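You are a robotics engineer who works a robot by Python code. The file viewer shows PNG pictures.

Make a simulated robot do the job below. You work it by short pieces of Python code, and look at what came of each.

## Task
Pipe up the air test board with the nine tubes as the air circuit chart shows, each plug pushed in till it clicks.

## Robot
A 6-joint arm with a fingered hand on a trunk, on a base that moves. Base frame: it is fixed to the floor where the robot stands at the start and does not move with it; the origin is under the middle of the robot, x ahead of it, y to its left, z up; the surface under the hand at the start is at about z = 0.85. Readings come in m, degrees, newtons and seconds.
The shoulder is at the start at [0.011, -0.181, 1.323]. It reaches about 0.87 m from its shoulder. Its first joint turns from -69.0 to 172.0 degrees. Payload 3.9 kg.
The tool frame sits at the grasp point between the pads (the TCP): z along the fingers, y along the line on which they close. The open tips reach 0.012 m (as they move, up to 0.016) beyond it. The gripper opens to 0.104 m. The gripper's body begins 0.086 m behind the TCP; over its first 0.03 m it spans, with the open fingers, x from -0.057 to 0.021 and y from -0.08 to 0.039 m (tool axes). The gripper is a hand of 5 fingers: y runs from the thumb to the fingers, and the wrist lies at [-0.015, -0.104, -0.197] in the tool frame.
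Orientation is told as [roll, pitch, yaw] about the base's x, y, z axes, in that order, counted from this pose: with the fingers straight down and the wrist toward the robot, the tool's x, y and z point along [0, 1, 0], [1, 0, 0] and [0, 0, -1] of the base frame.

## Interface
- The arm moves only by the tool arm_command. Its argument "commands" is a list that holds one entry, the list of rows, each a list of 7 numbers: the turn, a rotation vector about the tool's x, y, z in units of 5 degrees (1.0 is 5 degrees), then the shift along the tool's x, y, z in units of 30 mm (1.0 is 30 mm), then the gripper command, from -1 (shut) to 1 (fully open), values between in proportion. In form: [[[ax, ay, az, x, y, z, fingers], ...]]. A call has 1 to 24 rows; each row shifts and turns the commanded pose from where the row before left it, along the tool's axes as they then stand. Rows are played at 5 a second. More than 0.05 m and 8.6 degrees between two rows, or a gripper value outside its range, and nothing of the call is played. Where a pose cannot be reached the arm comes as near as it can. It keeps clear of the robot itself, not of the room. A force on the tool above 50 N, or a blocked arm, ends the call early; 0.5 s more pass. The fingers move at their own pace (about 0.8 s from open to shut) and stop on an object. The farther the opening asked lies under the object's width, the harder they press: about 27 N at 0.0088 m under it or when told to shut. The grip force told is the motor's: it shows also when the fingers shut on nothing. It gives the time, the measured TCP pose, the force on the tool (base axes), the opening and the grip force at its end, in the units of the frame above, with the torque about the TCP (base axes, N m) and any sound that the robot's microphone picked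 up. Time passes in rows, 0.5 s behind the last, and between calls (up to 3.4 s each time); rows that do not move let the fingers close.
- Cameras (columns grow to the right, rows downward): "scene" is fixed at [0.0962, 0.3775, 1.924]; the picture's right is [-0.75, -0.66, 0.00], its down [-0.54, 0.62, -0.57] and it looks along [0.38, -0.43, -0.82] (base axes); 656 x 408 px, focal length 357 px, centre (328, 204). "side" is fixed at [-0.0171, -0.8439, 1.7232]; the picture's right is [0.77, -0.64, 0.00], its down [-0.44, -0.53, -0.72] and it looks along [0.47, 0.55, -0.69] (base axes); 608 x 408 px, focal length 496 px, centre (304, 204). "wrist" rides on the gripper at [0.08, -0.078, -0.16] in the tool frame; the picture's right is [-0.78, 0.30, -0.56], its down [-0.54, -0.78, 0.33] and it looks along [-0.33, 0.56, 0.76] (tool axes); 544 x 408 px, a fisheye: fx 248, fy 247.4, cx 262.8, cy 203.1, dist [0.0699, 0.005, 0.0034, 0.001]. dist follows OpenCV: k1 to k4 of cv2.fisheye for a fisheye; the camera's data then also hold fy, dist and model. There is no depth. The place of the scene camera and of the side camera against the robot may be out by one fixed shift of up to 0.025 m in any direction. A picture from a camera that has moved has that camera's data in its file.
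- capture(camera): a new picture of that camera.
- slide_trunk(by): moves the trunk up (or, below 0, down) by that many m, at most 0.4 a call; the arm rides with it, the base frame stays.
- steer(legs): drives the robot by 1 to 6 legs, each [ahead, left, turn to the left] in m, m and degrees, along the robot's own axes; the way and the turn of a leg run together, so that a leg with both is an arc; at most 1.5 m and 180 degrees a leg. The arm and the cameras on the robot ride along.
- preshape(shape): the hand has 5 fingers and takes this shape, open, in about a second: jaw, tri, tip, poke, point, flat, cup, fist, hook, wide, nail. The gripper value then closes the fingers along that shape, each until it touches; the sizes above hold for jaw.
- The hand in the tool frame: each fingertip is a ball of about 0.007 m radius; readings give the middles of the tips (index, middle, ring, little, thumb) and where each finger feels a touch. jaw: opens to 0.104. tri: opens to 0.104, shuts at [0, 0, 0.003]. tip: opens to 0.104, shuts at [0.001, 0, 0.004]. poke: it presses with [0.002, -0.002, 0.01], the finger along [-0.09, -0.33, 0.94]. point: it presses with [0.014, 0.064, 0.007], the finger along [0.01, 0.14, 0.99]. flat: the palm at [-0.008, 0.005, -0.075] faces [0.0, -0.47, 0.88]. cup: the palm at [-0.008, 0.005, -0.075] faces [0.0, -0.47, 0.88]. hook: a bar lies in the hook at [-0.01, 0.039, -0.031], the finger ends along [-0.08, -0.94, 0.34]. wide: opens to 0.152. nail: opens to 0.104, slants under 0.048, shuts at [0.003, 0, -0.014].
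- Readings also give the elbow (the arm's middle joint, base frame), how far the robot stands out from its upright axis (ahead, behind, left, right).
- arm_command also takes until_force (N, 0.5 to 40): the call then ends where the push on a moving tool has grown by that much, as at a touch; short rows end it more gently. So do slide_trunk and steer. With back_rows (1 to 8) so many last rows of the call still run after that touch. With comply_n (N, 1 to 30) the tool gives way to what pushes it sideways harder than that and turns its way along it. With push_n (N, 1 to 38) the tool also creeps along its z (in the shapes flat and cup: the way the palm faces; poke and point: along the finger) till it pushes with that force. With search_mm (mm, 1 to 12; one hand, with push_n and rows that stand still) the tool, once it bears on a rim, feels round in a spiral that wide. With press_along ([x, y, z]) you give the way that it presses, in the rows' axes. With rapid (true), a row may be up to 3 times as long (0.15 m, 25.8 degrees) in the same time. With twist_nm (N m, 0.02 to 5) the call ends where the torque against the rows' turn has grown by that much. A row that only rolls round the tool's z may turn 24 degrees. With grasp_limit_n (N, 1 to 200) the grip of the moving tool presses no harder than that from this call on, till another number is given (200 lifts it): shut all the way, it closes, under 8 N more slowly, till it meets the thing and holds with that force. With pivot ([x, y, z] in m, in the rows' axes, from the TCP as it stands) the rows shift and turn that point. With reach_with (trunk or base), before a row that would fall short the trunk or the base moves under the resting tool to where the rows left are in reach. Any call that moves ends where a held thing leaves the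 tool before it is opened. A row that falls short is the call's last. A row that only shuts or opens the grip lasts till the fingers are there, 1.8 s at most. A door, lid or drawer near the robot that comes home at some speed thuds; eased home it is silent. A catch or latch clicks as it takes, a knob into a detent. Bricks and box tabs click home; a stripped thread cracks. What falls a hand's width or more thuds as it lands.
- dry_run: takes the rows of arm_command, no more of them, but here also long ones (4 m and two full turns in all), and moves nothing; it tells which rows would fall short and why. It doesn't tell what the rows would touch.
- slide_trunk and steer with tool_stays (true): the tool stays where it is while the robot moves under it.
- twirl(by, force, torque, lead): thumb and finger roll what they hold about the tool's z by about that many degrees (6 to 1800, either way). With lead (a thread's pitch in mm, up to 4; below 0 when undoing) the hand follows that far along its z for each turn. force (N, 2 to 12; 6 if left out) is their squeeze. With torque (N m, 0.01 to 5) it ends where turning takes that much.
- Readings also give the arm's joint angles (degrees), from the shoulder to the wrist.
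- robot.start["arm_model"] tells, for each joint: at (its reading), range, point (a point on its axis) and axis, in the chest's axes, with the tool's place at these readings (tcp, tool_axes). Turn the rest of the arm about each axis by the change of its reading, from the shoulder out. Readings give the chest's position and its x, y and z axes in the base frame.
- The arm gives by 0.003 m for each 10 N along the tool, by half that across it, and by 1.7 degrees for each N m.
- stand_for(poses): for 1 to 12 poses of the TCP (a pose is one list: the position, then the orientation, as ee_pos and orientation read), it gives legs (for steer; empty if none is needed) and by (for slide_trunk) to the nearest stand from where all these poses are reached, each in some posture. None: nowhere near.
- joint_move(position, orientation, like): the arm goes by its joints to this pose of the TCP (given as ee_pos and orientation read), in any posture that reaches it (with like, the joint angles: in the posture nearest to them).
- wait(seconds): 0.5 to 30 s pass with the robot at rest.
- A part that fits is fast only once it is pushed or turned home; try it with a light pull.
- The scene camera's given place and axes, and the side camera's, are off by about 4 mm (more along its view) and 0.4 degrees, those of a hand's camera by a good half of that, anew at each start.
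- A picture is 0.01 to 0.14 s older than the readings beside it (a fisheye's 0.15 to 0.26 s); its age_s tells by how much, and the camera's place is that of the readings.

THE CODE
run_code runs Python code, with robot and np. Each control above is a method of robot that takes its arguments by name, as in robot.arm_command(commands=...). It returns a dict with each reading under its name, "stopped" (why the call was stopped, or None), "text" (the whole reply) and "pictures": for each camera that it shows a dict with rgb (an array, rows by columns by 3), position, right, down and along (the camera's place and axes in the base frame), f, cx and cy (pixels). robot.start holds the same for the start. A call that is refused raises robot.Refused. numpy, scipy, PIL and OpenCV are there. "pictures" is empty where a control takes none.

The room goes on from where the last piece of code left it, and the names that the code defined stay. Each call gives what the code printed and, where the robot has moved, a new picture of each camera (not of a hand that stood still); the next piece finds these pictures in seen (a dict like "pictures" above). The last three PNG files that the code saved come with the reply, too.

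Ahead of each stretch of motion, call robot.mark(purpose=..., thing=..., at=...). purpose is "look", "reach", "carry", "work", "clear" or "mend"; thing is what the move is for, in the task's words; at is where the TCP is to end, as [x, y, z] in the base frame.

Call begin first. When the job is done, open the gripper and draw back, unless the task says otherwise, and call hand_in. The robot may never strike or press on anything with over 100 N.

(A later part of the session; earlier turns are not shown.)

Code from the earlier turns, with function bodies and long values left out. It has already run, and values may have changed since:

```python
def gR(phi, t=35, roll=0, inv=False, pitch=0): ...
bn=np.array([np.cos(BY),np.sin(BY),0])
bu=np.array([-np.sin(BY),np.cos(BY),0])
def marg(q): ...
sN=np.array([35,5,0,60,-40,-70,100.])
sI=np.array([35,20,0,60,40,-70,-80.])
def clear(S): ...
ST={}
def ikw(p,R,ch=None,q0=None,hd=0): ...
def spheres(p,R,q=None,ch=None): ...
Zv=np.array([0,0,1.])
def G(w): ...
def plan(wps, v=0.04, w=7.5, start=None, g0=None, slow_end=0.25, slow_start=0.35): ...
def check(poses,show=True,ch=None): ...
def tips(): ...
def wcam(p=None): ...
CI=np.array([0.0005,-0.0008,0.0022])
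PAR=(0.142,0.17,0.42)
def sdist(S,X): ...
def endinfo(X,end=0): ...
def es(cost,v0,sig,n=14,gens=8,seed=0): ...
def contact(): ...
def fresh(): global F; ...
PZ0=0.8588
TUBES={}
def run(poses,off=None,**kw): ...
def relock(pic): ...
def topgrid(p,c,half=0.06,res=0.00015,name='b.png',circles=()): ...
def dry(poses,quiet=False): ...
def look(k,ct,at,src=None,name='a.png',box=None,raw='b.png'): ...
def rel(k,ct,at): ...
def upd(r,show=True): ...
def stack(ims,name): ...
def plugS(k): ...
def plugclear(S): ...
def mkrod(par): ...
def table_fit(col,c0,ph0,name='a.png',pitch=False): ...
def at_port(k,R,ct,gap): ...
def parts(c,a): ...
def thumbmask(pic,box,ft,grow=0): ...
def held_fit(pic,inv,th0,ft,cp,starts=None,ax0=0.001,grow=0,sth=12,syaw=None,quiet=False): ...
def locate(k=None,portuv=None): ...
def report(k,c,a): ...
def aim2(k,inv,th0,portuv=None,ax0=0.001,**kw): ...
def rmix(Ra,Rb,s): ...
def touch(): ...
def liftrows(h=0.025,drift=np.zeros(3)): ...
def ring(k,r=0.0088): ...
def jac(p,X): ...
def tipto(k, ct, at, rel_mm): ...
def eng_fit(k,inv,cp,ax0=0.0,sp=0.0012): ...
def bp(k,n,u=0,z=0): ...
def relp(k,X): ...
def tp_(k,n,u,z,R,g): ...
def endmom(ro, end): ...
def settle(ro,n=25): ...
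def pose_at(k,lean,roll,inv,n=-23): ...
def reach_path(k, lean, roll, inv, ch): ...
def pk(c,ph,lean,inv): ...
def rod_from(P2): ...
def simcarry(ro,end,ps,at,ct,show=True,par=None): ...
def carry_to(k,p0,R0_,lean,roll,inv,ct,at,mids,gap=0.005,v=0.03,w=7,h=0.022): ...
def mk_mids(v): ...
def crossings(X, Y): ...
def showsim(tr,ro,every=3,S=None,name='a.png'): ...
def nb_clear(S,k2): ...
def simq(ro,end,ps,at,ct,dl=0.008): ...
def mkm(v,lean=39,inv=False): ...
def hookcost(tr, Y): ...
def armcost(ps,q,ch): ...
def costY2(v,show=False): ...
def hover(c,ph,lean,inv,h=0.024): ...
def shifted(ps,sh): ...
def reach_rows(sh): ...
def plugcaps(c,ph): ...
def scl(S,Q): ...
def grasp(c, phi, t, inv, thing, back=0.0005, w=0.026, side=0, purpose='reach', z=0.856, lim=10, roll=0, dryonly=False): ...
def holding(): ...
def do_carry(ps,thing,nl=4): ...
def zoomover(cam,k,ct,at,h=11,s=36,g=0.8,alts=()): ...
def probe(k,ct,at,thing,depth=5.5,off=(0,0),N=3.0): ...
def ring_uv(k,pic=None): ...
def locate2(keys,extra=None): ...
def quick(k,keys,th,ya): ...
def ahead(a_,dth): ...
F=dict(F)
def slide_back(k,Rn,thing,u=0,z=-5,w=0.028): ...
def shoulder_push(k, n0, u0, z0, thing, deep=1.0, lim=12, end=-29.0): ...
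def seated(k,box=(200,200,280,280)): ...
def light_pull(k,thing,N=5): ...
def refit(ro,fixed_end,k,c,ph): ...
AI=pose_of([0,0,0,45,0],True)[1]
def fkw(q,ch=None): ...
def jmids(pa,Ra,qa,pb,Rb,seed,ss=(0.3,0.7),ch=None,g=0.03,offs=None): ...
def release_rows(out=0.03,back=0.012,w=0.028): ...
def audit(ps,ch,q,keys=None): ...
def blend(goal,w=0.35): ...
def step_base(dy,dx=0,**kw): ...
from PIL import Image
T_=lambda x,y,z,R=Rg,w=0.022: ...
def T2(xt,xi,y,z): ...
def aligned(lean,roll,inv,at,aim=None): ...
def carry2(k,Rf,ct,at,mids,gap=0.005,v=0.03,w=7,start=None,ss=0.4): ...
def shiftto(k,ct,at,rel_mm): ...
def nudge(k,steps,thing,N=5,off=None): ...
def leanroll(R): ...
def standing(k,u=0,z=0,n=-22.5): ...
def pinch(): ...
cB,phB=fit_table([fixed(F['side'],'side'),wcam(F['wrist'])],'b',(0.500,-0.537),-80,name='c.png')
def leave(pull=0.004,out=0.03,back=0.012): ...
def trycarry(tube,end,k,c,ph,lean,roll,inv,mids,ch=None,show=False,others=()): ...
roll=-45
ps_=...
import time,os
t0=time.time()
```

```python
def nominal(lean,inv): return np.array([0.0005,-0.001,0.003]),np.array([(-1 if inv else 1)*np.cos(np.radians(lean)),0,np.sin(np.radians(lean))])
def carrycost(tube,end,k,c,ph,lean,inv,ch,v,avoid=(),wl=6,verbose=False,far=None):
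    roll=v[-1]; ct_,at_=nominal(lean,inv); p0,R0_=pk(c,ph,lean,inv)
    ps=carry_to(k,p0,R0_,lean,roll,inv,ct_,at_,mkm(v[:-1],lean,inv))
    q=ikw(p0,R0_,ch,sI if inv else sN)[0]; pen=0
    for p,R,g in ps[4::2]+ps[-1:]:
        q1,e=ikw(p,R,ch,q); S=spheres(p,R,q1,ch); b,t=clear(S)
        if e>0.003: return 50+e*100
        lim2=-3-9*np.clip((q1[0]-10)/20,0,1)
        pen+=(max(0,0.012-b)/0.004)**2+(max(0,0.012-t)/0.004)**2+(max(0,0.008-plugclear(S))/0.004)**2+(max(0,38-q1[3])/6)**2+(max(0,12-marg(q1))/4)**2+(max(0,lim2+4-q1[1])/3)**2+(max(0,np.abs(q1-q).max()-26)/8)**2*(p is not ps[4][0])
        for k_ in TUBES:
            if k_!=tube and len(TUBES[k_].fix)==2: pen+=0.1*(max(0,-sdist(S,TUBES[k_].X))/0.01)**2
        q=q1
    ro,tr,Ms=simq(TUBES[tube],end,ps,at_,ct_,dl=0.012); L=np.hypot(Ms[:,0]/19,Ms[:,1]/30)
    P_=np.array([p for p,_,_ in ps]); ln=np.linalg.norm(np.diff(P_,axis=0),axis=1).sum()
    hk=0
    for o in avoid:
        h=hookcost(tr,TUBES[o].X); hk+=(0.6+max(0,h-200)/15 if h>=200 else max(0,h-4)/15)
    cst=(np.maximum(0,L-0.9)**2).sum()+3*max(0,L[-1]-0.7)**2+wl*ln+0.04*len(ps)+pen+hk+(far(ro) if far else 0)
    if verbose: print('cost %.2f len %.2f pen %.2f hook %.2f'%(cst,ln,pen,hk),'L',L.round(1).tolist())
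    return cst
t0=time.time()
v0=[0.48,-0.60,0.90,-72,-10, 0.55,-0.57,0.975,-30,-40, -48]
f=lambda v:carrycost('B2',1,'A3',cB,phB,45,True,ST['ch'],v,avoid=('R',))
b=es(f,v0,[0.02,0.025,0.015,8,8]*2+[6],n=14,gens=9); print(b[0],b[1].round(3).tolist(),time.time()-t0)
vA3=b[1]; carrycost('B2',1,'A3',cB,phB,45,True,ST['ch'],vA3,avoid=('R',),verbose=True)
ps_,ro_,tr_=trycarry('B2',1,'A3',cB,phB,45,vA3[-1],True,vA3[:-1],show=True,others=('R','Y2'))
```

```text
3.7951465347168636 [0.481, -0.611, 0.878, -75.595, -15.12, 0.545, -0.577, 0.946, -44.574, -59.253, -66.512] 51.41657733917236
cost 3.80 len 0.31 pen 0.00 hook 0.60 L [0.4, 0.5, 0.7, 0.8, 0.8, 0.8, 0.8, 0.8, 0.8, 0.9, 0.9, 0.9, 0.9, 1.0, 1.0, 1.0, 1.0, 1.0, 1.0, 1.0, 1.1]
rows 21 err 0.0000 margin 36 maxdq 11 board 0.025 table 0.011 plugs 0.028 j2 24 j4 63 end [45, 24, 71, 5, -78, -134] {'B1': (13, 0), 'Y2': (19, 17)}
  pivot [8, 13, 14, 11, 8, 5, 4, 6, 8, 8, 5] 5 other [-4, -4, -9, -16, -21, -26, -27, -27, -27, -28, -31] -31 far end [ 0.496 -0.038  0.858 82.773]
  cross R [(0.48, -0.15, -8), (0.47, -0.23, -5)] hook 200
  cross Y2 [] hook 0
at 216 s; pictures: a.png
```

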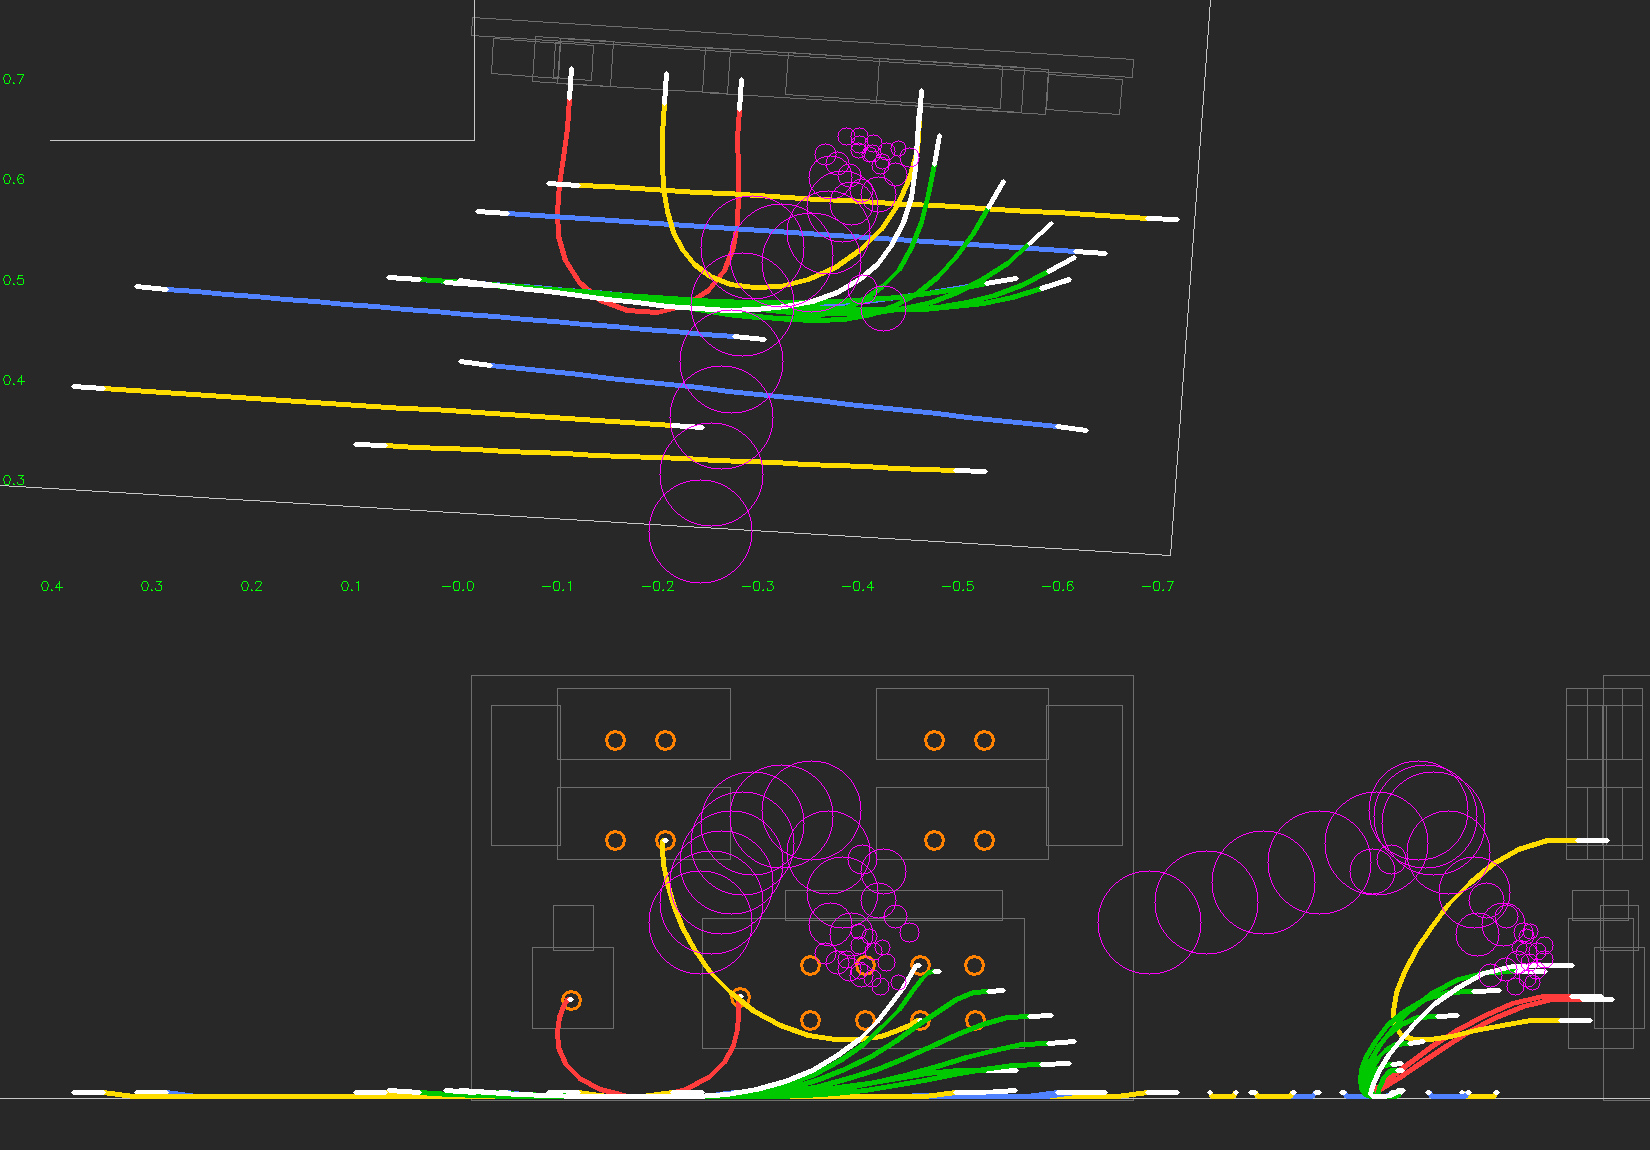

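```python
rel_,off=leave()
pH,RH=hover(cB,phB,45,True)
ps=rel_+plan([(np.array([0.575,-0.49,0.97]),gR(-22,42,-28,True),G(0.028)),(np.array([0.515,-0.53,0.935]),gR(-62,45,-8,True),G(0.028)),(pH+Zv*0.015,RH,G(0.028)),(pH,RH,G(0.028))],start=rel_[-1][:2],g0=G(0.028),slow_start=0.6)
def leave_and(ps,n,off,thing_from,thing_to,**kw):
    # first n rows: tug, let go and draw back; the rest: reach
    o=check(ps)
    if o[:,0].max()>0.002 or o[:,3].min()<0.004 or o[:,4].min()<0 or not dry(ps,True): print('NOT RUN'); return None
    robot.mark(purpose='clear',thing=thing_from,at=ps[n-1][0].tolist()); r=run(ps[:n],off=off)
    if r['stopped']: return r
    blend(ps[n-1]); robot.mark(purpose='reach',thing=thing_to,at=ps[-1][0].tolist()); return run(ps[n:],**kw)
r=leave_and(ps,len(rel_),off,'yellow tube plug in valve 3 B','blue tube plug for valve 3 A')
fresh(); relock(F['wrist'])
cB,phB=table_fit('b',cB,phB,name='a.png',pitch=True)
topgrid(wcam(F['wrist']),cB,0.05,0.00012,name='b.png',circles=tips())
```

```text
rows 18 ikerr 0.0000 limit margin 30 maxdq 11 board 0.024 table 0.034 min j4 58 min|j6| 48 end [6, 45, 89, 10, -48, -14]
t 218.0 p [0.6176, -0.446, 0.9544] o [-40.9, 35.4, 84.0] F [-0.4, 0.8, 0.4] w 0.0288 0.1 q [45, 32, 71, 37, -85, -118] | joints allow a turn about the tool's z of: [90.0, -60.0]
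   off goal mm [-5.6 -2.1 -0.3] deg [-0.1 -0.1  0.1]
t 220.7 p [0.4933, -0.5351, 0.8852] o [-44.8, 0.1, 10.9] F [0.0, 0.0, -0.1] w 0.0288 0.1 q [6, 46, 90, 10, -49, -14] | joints allow a turn about the tool's z of: [170.0, -130.0]
   off goal mm [-3.2 -1.4 -0.4] deg [0.2 0.1 0.1]
plug [ 0.4857 -0.5207  0.8588] heading -79.4 [-11.2  15.1  -0.1]
refined [ 0.4872 -0.5233  0.8575] heading -78.2 [ 1.5 -2.7  1.2 -0.8 -3.  -1.3] cost 0.11
at 221 s; pictures: scene, wrist, side, a.png, b.png
```

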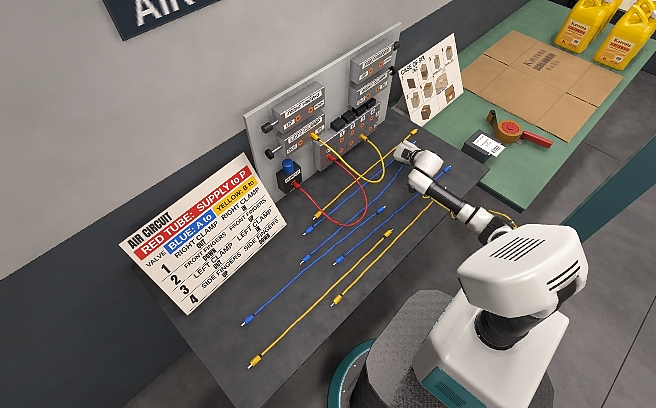

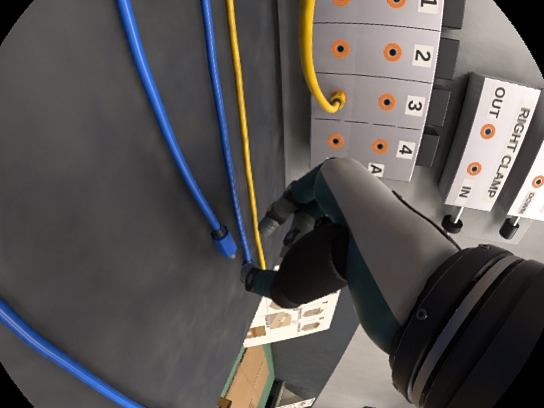

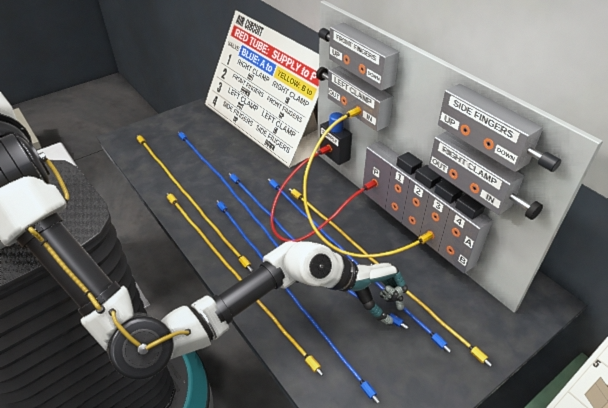

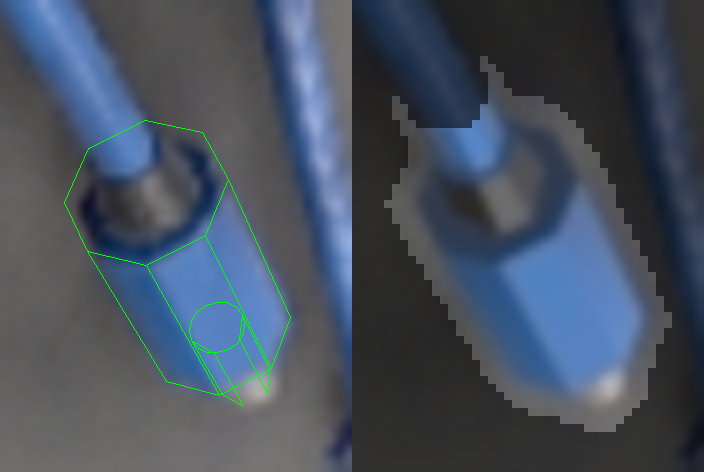

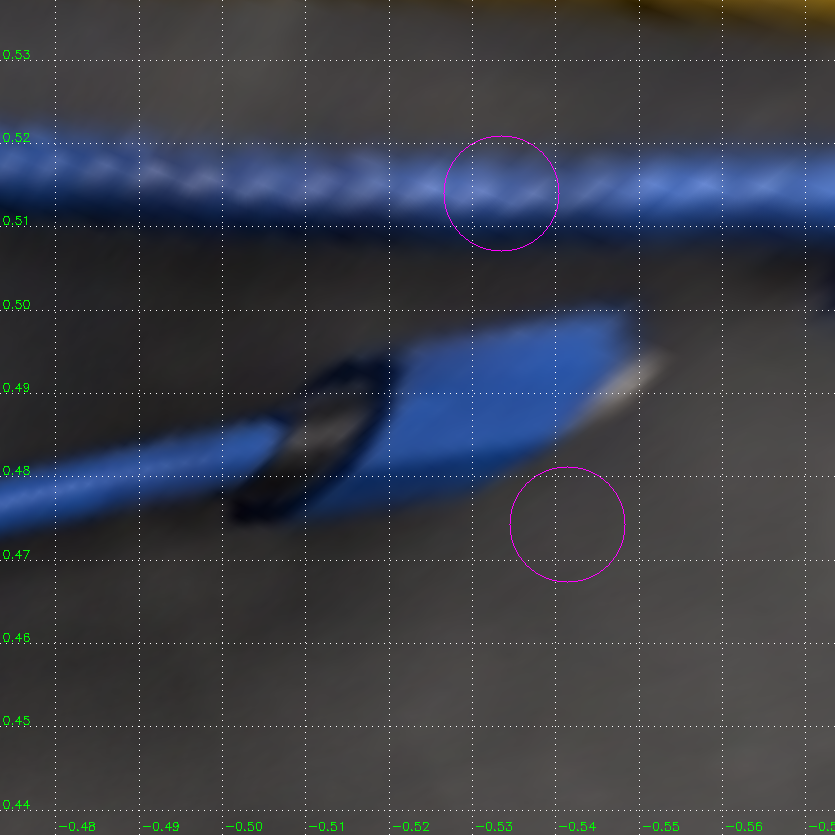

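```python
print(F['wrist'].get('age_s'),F['wrist']['position'])
fresh(); relock(F['wrist']); print(F['wrist'].get('age_s'),F['wrist']['position'],ST['p'])
cB,phB=table_fit('b',(0.496,-0.535),-79,name='a.png',pitch=True)
topgrid(wcam(F['wrist']),cB,0.05,0.00012,name='b.png',circles=tips())
```

```text
0.212 [ 0.3857 -0.3828  0.9413]
0.212 [ 0.3857 -0.3828  0.9413] [ 0.4945 -0.5352  0.8844]
plug [ 0.4857 -0.5207  0.8588] heading -79.4 [-10.3  14.3  -0.4]
refined [ 0.4855 -0.5205  0.8592] heading -77.2 [-0.2  0.2  2.2  2.8 -2.9  0.4] cost 0.13
at 221 s; pictures: a.png, b.png
```

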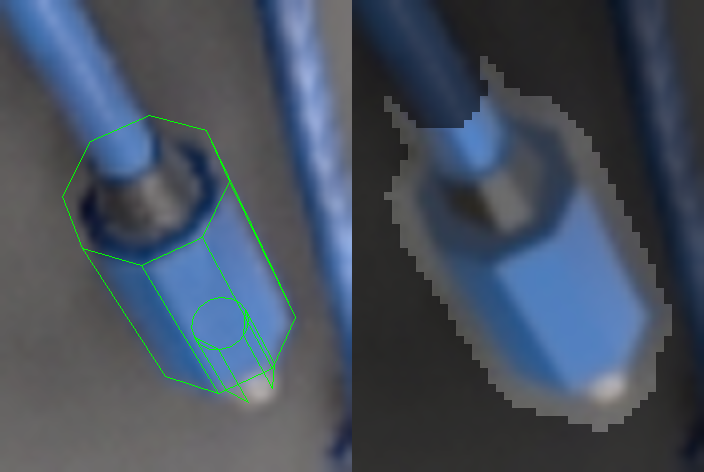

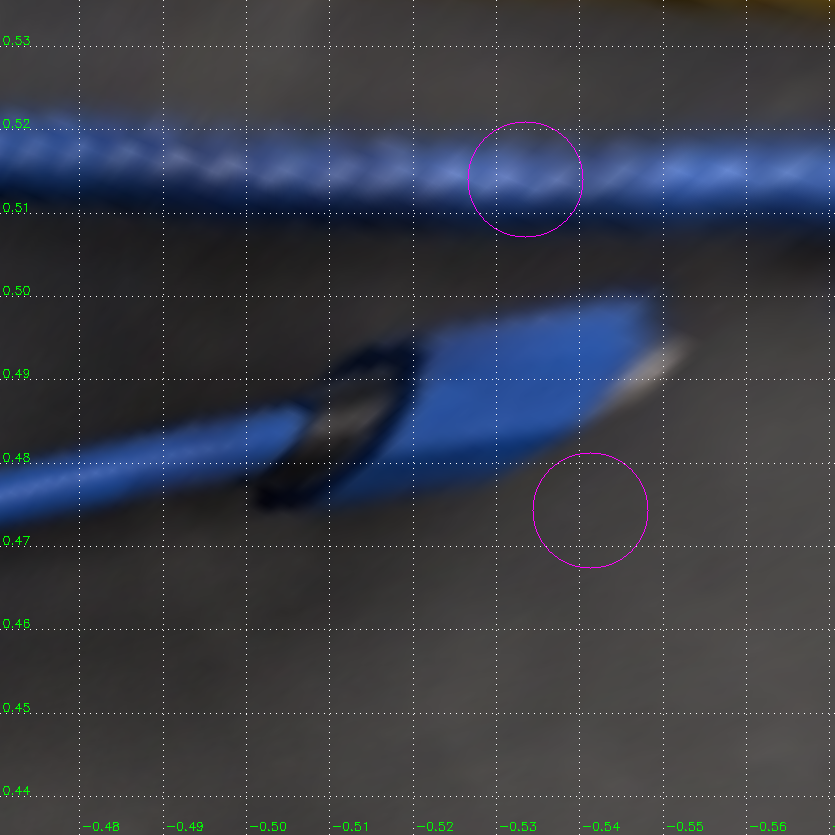

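```python
def rest(t=0.5): return upd(robot.wait(seconds=t),False)
rest(); fresh(); relock(F['wrist']); print(F['wrist'].get('age_s'),F['wrist']['position'],ST['p'])
cB,phB=table_fit('b',(0.496,-0.535),-79,name='a.png',pitch=True)
topgrid(wcam(F['wrist']),cB,0.05,0.00012,name='b.png',circles=tips())
```

```text
0.19 [ 0.3854 -0.3829  0.9414] [ 0.4944 -0.5353  0.8847]
plug [ 0.4964 -0.5334  0.8588] heading -78.9 [0.4 1.6 0.1]
refined [ 0.4967 -0.5342  0.8586] heading -79.2 [ 0.3 -0.8 -0.3 -2.6 -0.9 -0.2] cost 0.09
at 221 s; pictures: scene, wrist, side, a.png, b.png
```

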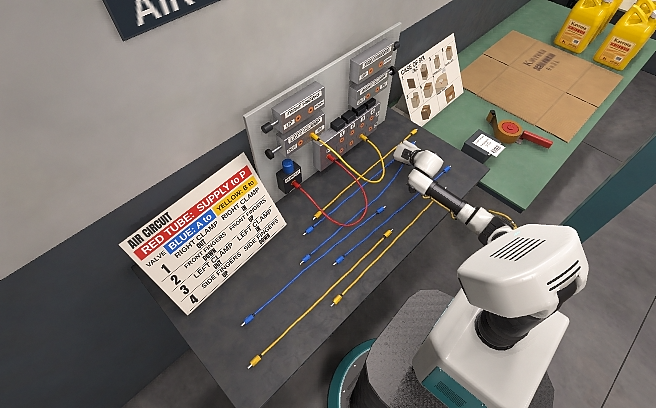

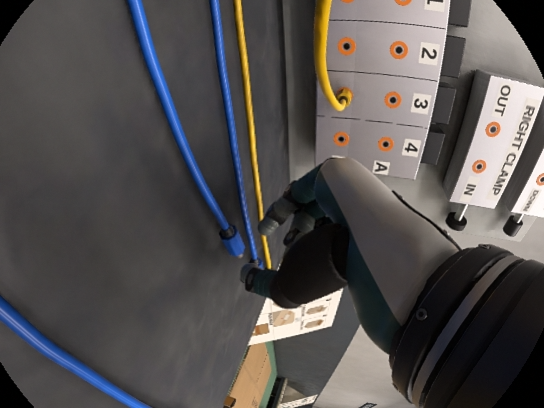

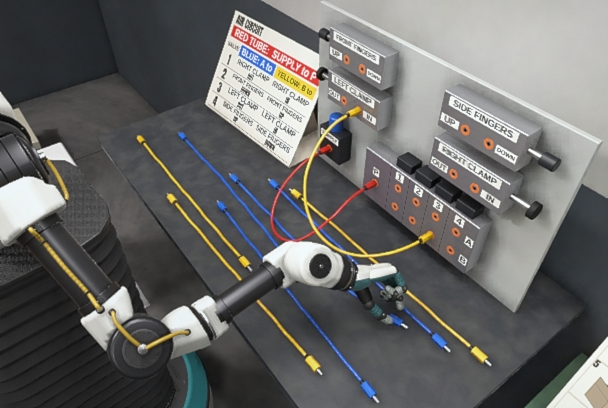

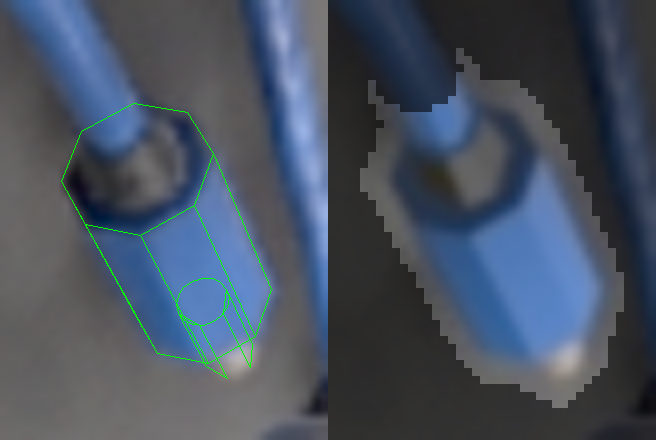

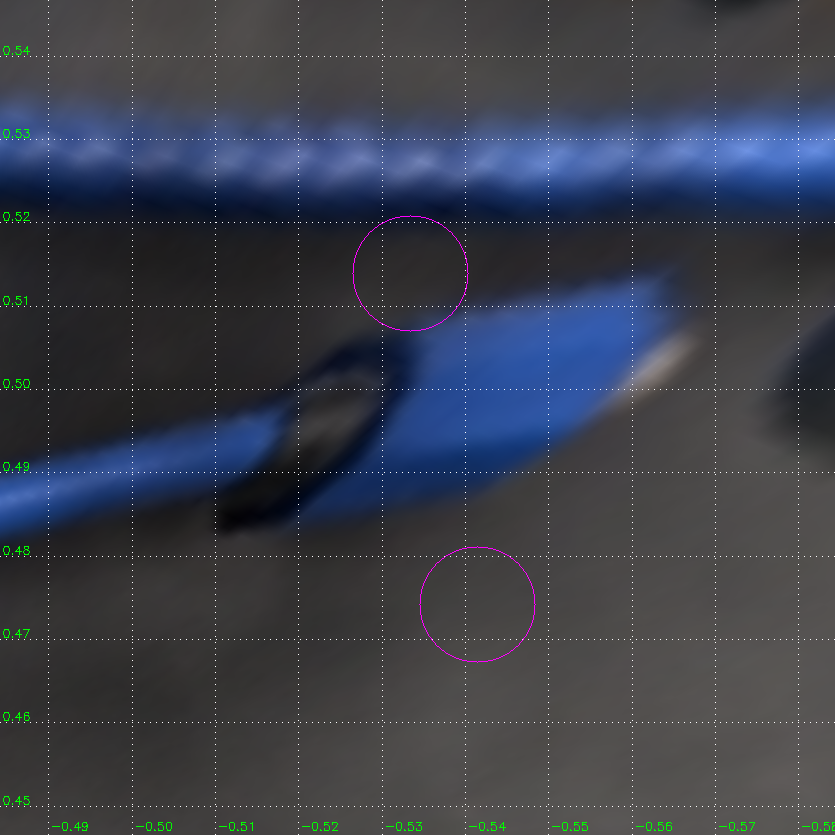

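```python
cB=np.array([0.4972,-0.5355,PZ0]); phB=-79.2
r=grasp(cB,phB,45,True,'blue tube plug for valve 3 A',lim=10)
fresh(); relock(F['wrist'])
(ct,at),im=held_fit(F['wrist'],True,45,np.array(ST['r']['fingertips'])[4],contact(),syaw=4); stack([im],'b.png'); print(ct,at,holding())
```

```text
rows 7 ikerr 0.0000 limit margin 56 maxdq 2 board 0.141 table 0.007 min j4 85 min|j6| 45 end [7, 42, 85, 7, -45, -15]
t 223.4 p [0.498, -0.5326, 0.8616] o [-45.2, -0.3, 10.8] F [1.2, -0.6, 3.4] w 0.01 9.4 q [7, 42, 86, 6, -45, -15] | mean force: [0.85, 0.4, 3.83] / touch: [[0.0017, 0.0095, 0.0066], -, -, -, [0.0004, -0.0069, 0.0031]] / joints allow a turn about the tool's z of: [160.0, -110.0]
   off goal mm [2.5 0.5 2.8] deg [-0.1 -0.3 -0. ]
contact [ 0.4998 -0.535   0.8574] [0.0007, 0.0116, 0.0038] [0.0006, -0.0129, 0.0028]
held [-0.8  1.5  7.  45.9  2.5 -0. ] cost 0.170 [(np.float64(1.0), np.float64(46.8), np.float64(1.1)), (np.float64(1.02), np.float64(43.7), np.float64(3.4)), (np.float64(1.03), np.float64(47.2), np.float64(3.0)), (np.float64(2.02), np.float64(39.5), np.float64(-3.3)), (np.float64(2.03), np.float64(40.6), np.float64(-0.4))]
[-0.0008  0.0015  0.007 ] [-0.6949  0.0433  0.7178] True
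at 223 s; pictures: scene, wrist, side, b.png
```

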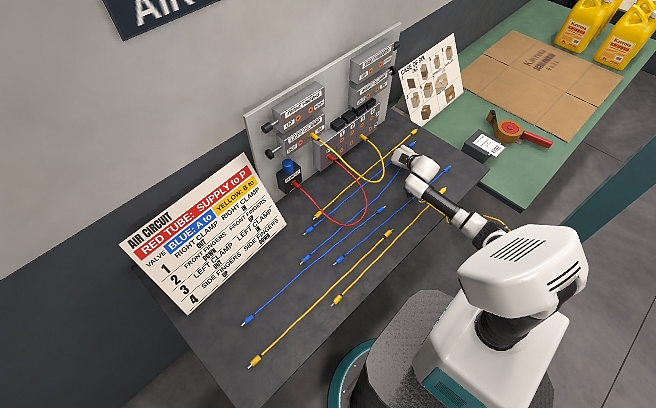

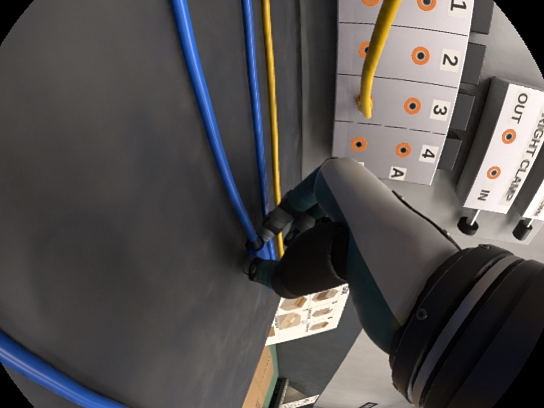

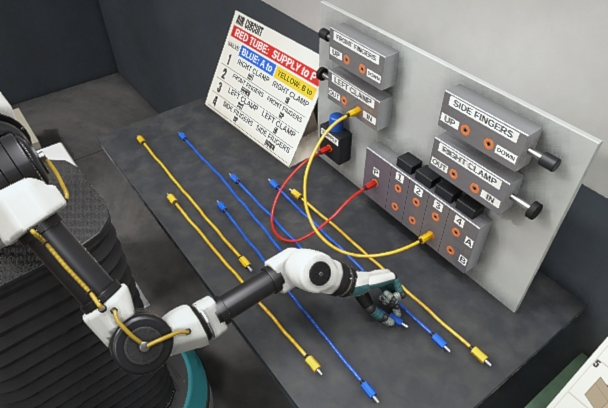

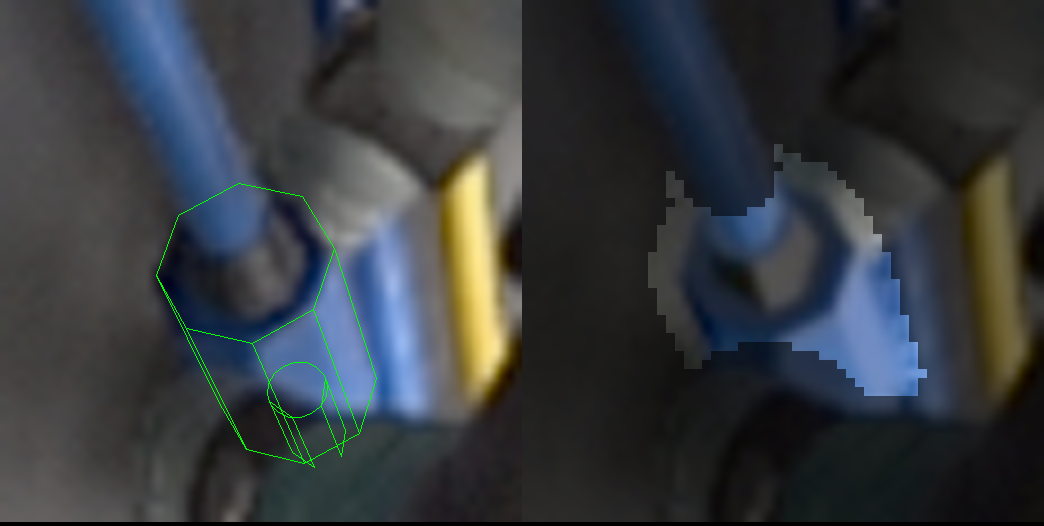

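```python
ct=np.array([-0.0003,0.0,0.005]); at=nominal(45,True)[1]
mids=mkm([0.481,-0.615,0.885,-75.5,-15, 0.545,-0.582,0.948,-44.5,-57],45,True)
ps=carry_to('A3',ST['p'].copy(),ST['R'].copy(),45,-64,True,ct,at,mids,gap=0.006)
o=check(ps); ok=dry(ps)
ro,tr,Ms=simq(TUBES['B2'],1,ps,at,ct); print(Ms[-1].round(0))
if ok and o[:,3].min()>0.01:
    r=do_carry(ps,'blue tube plug to valve 3 A'); TUBES['B2']=ro
    rest(); ct,at=aim2('A3',True,45,syaw=8)
    Image.fromarray(zoomover('side','A3',ct,at,h=13,s=34)).save('c.png')
```

```text
rows 21 ikerr 0.0000 limit margin 35 maxdq 11 board 0.028 table 0.011 min j4 63 min|j6| 45 end [45, 25, 71, 8, -79, -133]
every row is in reach
[  9. -29.]
t 228.2 p [0.6351, -0.4616, 0.9851] o [-44.3, 63.7, 86.9] F [0.8, -0.4, 0.7] w 0.0085 4.2 q [44, 24, 74, 8, -80, -132] | touch: [[0.0009, 0.0071, 0.0038], -, -, -, [0.0005, -0.0069, 0.0037]] / joints allow a turn about the tool's z of: [90.0, -60.0]
   off goal mm [-2.1  2.6 -1.2] deg [ 0.3  0.3 -0.1]
hand [ 0.6351 -0.4607  0.9858] shift [0.4 0.3 0.7] ['A4', 'B4']
held [-1.  -0.3  5.  37.9 -4.  -2.9] cost 0.102 [(np.float64(1.0), np.float64(37.5), np.float64(-4.4)), (np.float64(1.01), np.float64(37.6), np.float64(-4.1)), (np.float64(1.01), np.float64(38.0), np.float64(-3.9)), (np.float64(1.01), np.float64(38.4), np.float64(-3.5)), (np.float64(1.15), np.float64(36.4), np.float64(-3.2))]
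tip (n,u,z) mm [-8.   5.8  3.1] pitch 6.5 yaw 4.6
at 229 s; pictures: scene, wrist, side, b.png, a.png, c.png
```

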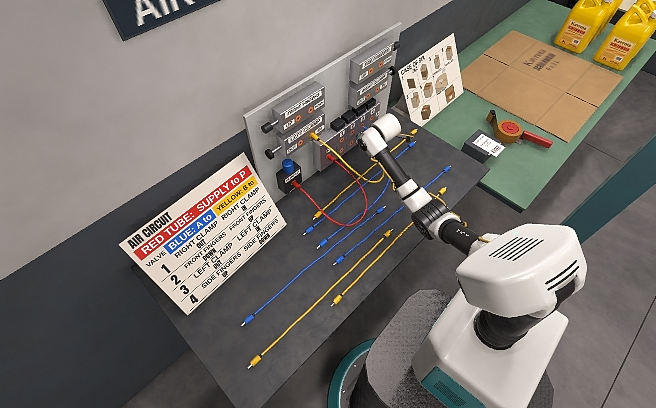

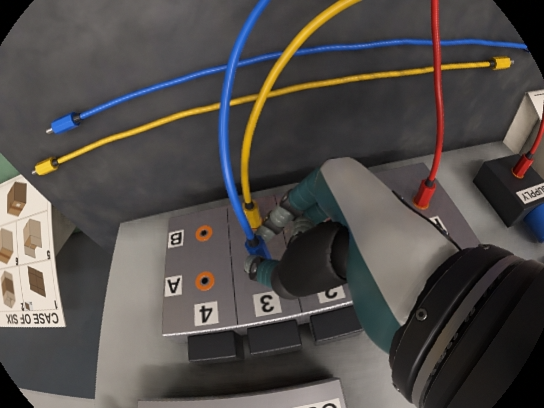

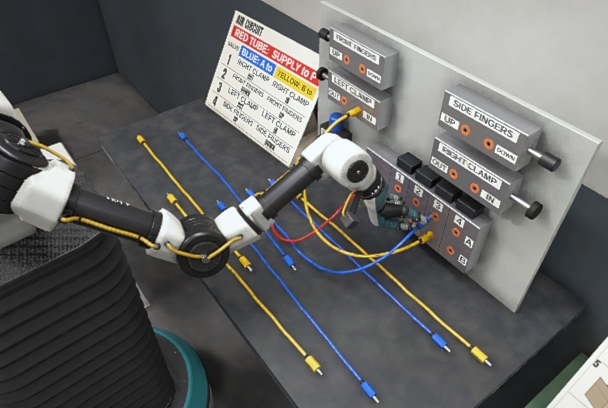

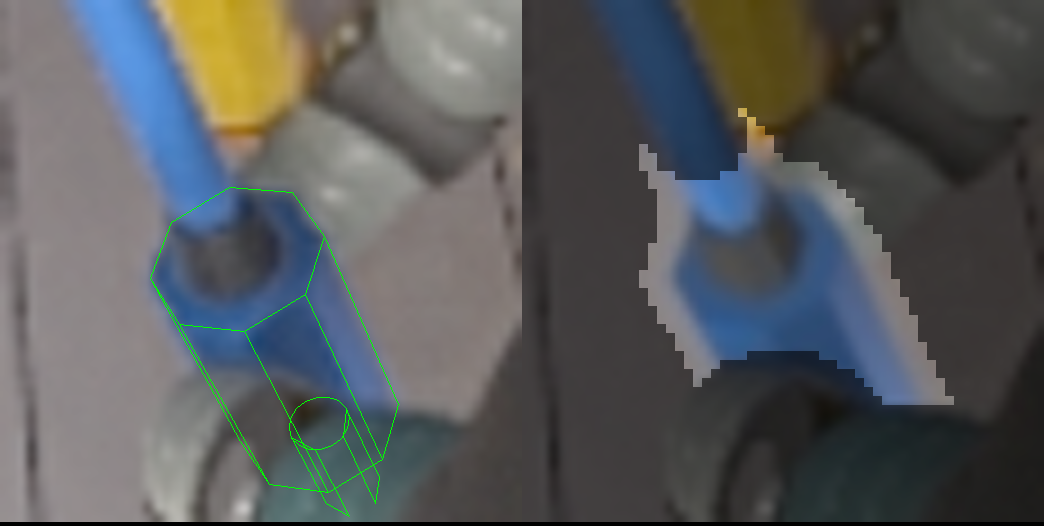

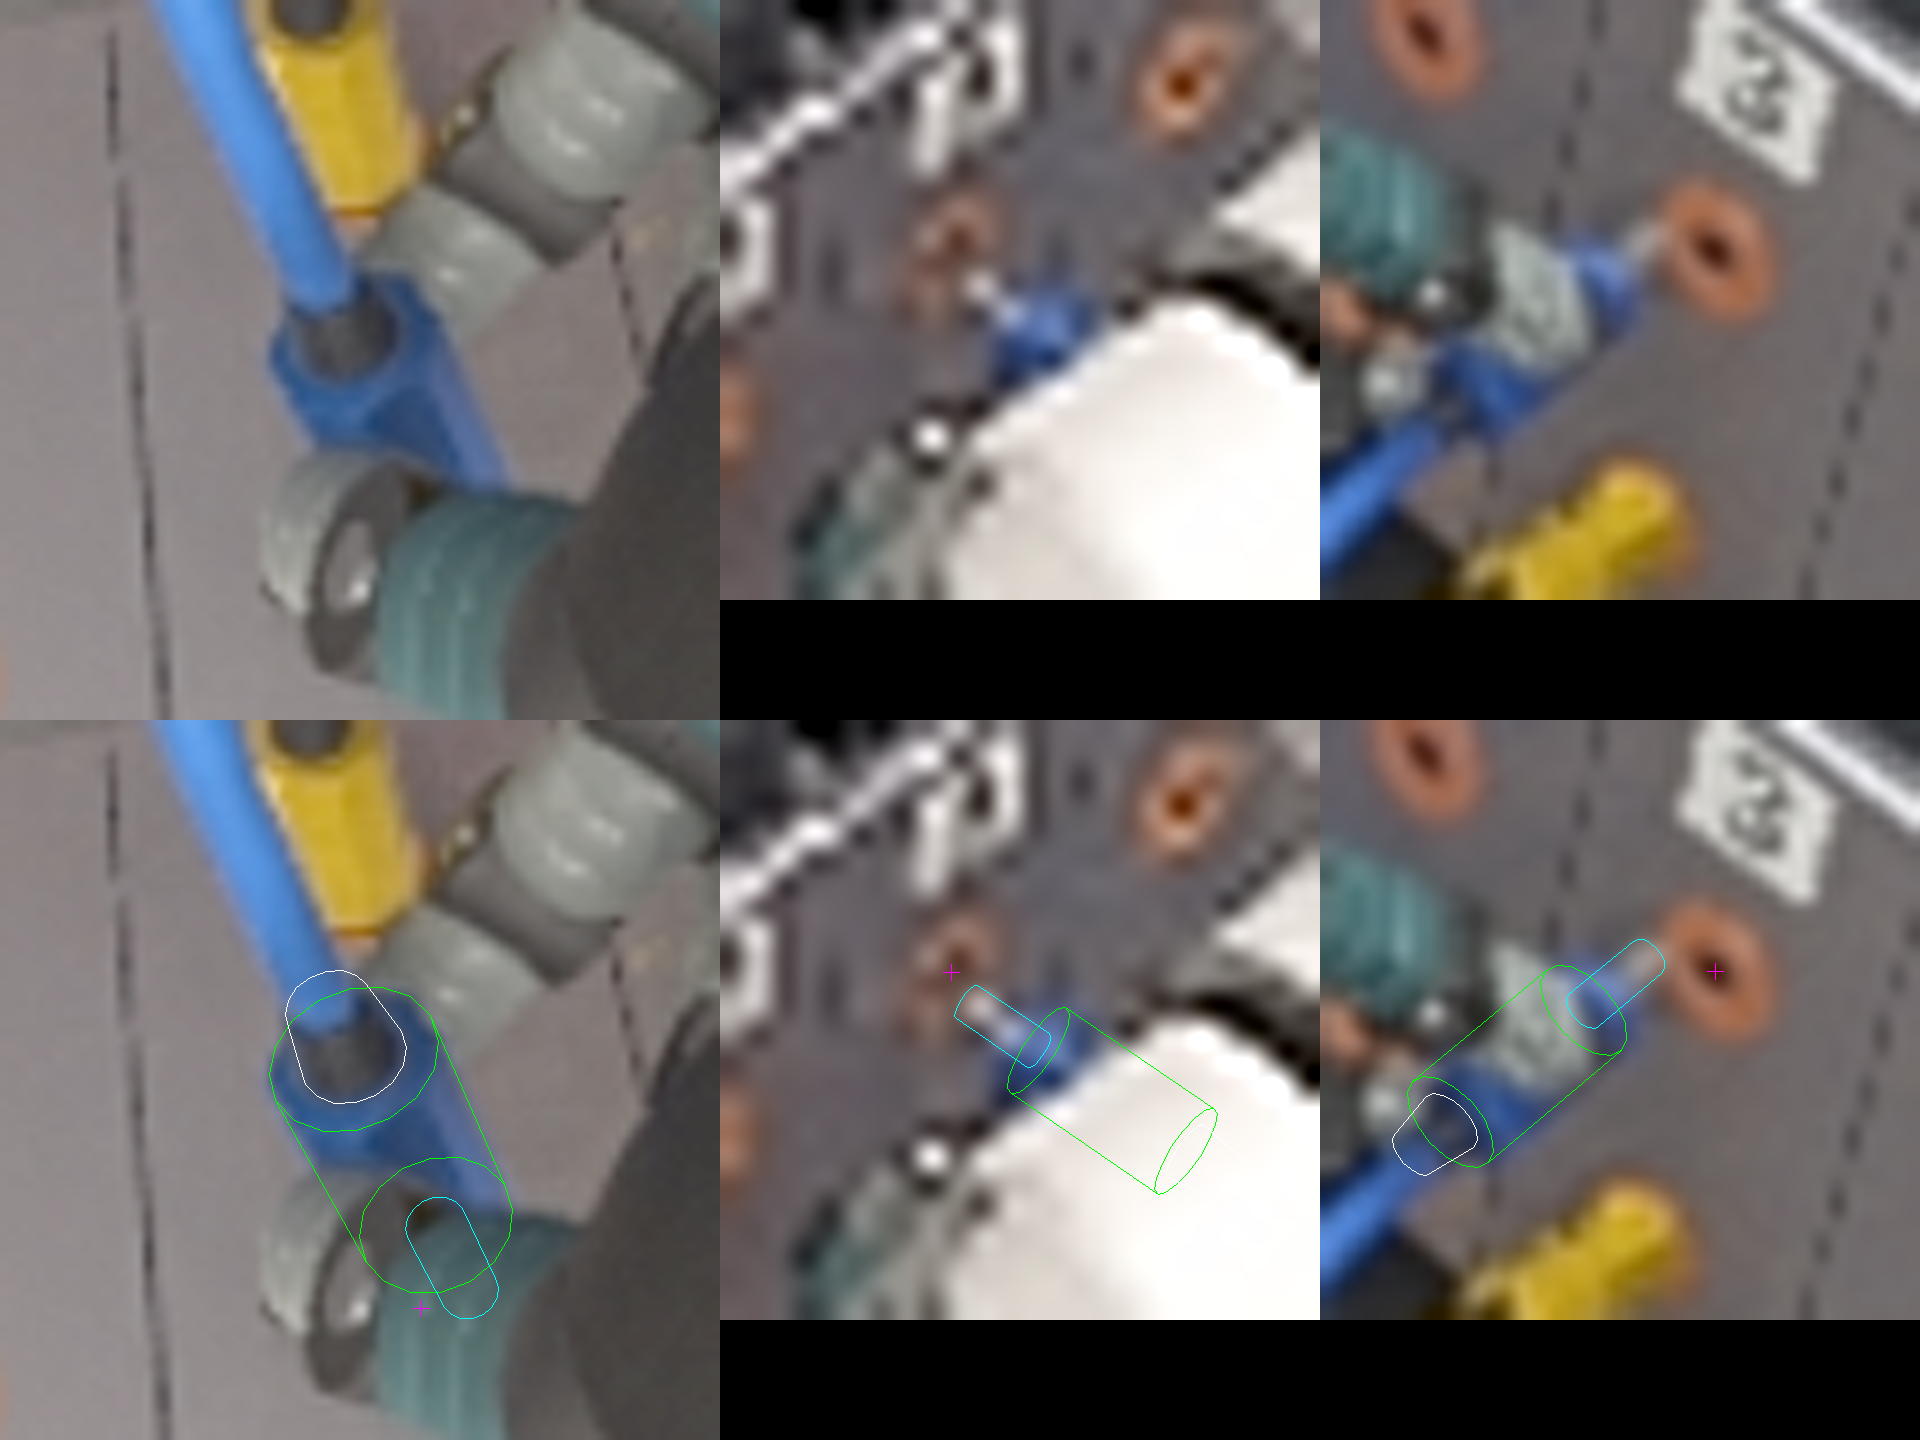

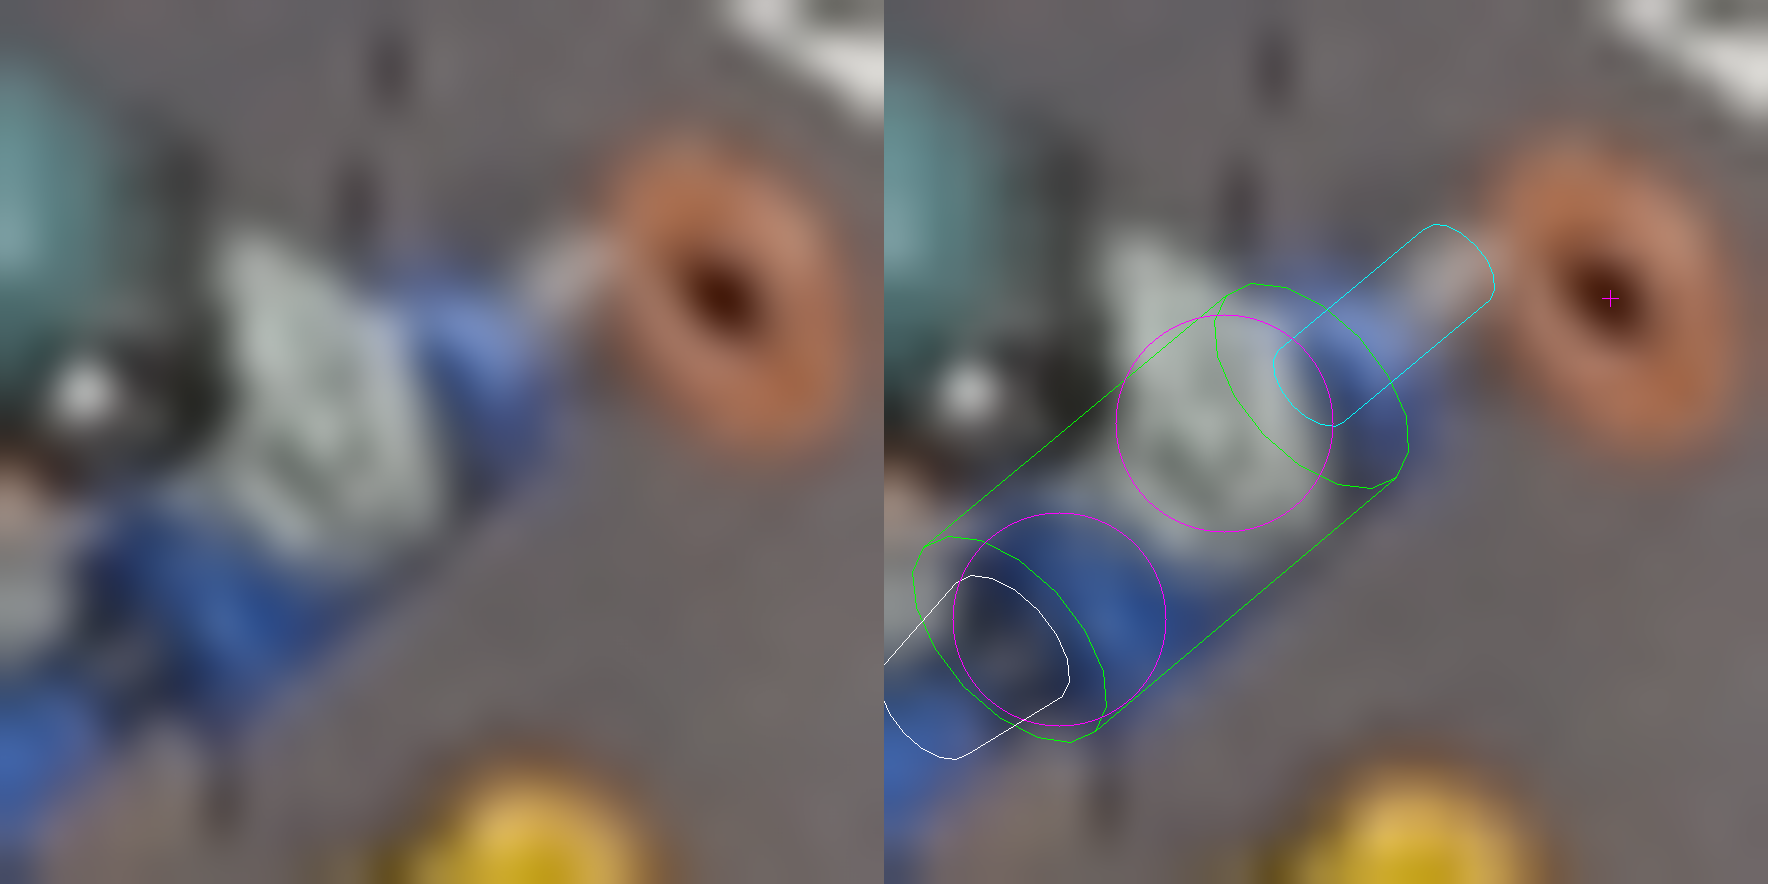

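```python
def enter(k,ct,at,thing,N=4.5,depth=7.5,d0=1.3,frac=1.0,off=(0,0),rot=0):
    d=rel(k,ct,at); g0=-d[0]; p0,Rs=ST['p'].copy(),ST['R'].copy(); aw=Rs@at; sl=np.array([aw@bu,aw[2]])
    gs=([g0-(g0-2.2)*0.3,g0-(g0-2.2)*0.7] if np.hypot(d[1],d[2])>2.5 or g0>6 else [g0-(g0-2.2)*0.5]); n0=len(gs)
    seq=[(g,min(1,(i+1)/n0*0.97),0) for i,g in enumerate(gs)]+[(g,1,0) for g in np.linspace(2.2,-d0,4)]
    tl=np.linalg.norm(sl); nst=3 if tl<0.2 else 4
    dd=np.linspace(d0,depth,nst+3)[1:]; seq+=[(-x,1,min(1,(i+1)/nst)**1.2*frac) for i,x in enumerate(dd)]
    ps=[]
    for g,s,f in seq:
        lat=(np.array(off)-d[1:])*s+sl*27.0*f; dn=-(1-aw@bn)*27.5*f
        ps.append((p0+(bn*(g0-g+dn)+bu*lat[0]+Zv*lat[1])*0.001,Rs,-1))
    o=check(ps)
    if o[:,3].min()<0.003 or not dry(ps,True): print('NOT RUN'); return None
    robot.mark(purpose='work',thing=thing,at=ps[-1][0].tolist())
    return run(ps,until_force=N)
ct=shiftto('A3',ct,at,(-7.0,5.7,2.8))
r=enter('A3',ct,at,'blue tube plug into valve 3 A')
rest(); fresh(); locate2(['A4','B4']); print('centre',relp('A3',ST['p']+ST['R']@ct),touch())
(c2,a2),im=held_fit(F['wrist'],True,42,np.array(ST['r']['fingertips'])[4],contact(),syaw=8); report('A3',c2,a2); stack([im],'b.png'); look('A3',c2,a2,F)
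```

```text
rows 11 ikerr 0.0000 limit margin 36 maxdq 2 board 0.016 table 0.104 min j4 67 min|j6| 77 end [48, 24, 67, 8, -77, -134]
t 235.4 p [0.6445, -0.466, 0.9849] o [-44.0, 63.8, 87.2] F [-3.3, 0.3, -2.2] w 0.0089 9.7 q [47, 24, 69, 8, -79, -133] | touch: [[0.0011, 0.0073, 0.0044], -, -, -, [-0.0005, -0.0054, 0.0032]] / joints allow a turn about the tool's z of: [90.0, -70.0] / stopped in row 10: the force on the tool changed by as much as was asked; the commanded pose now lies on the row's line, as far along as the tool got
   off goal mm [-4.6 -0.8 -1.1] deg [-0.   0.2  0.1]
hand [ 0.6444 -0.4659  0.9856] shift [0.5 0.4 0.5] ['A4', 'B4']
centre [-24.7  -1.1  -0.5] [[0.0009, 0.0074, 0.0045], -, -, -, [0.0003, -0.0067, 0.0031]]
held [ 0.2  0.7  4.5 40.9 -2.5 -4.3] cost 0.096 [(np.float64(1.0), np.float64(40.6), np.float64(-3.0)), (np.float64(1.01), np.float64(40.9), np.float64(-2.7)), (np.float64(1.01), np.float64(40.2), np.float64(-3.6)), (np.float64(1.01), np.float64(41.6), np.float64(-1.7)), (np.float64(1.02), np.float64(41.2), np.float64(-1.8))]
tip (n,u,z) mm [0.4 0.3 0.4] pitch 3.5 yaw 2.5
at 236 s; pictures: scene, wrist, side, b.png, a.png
```

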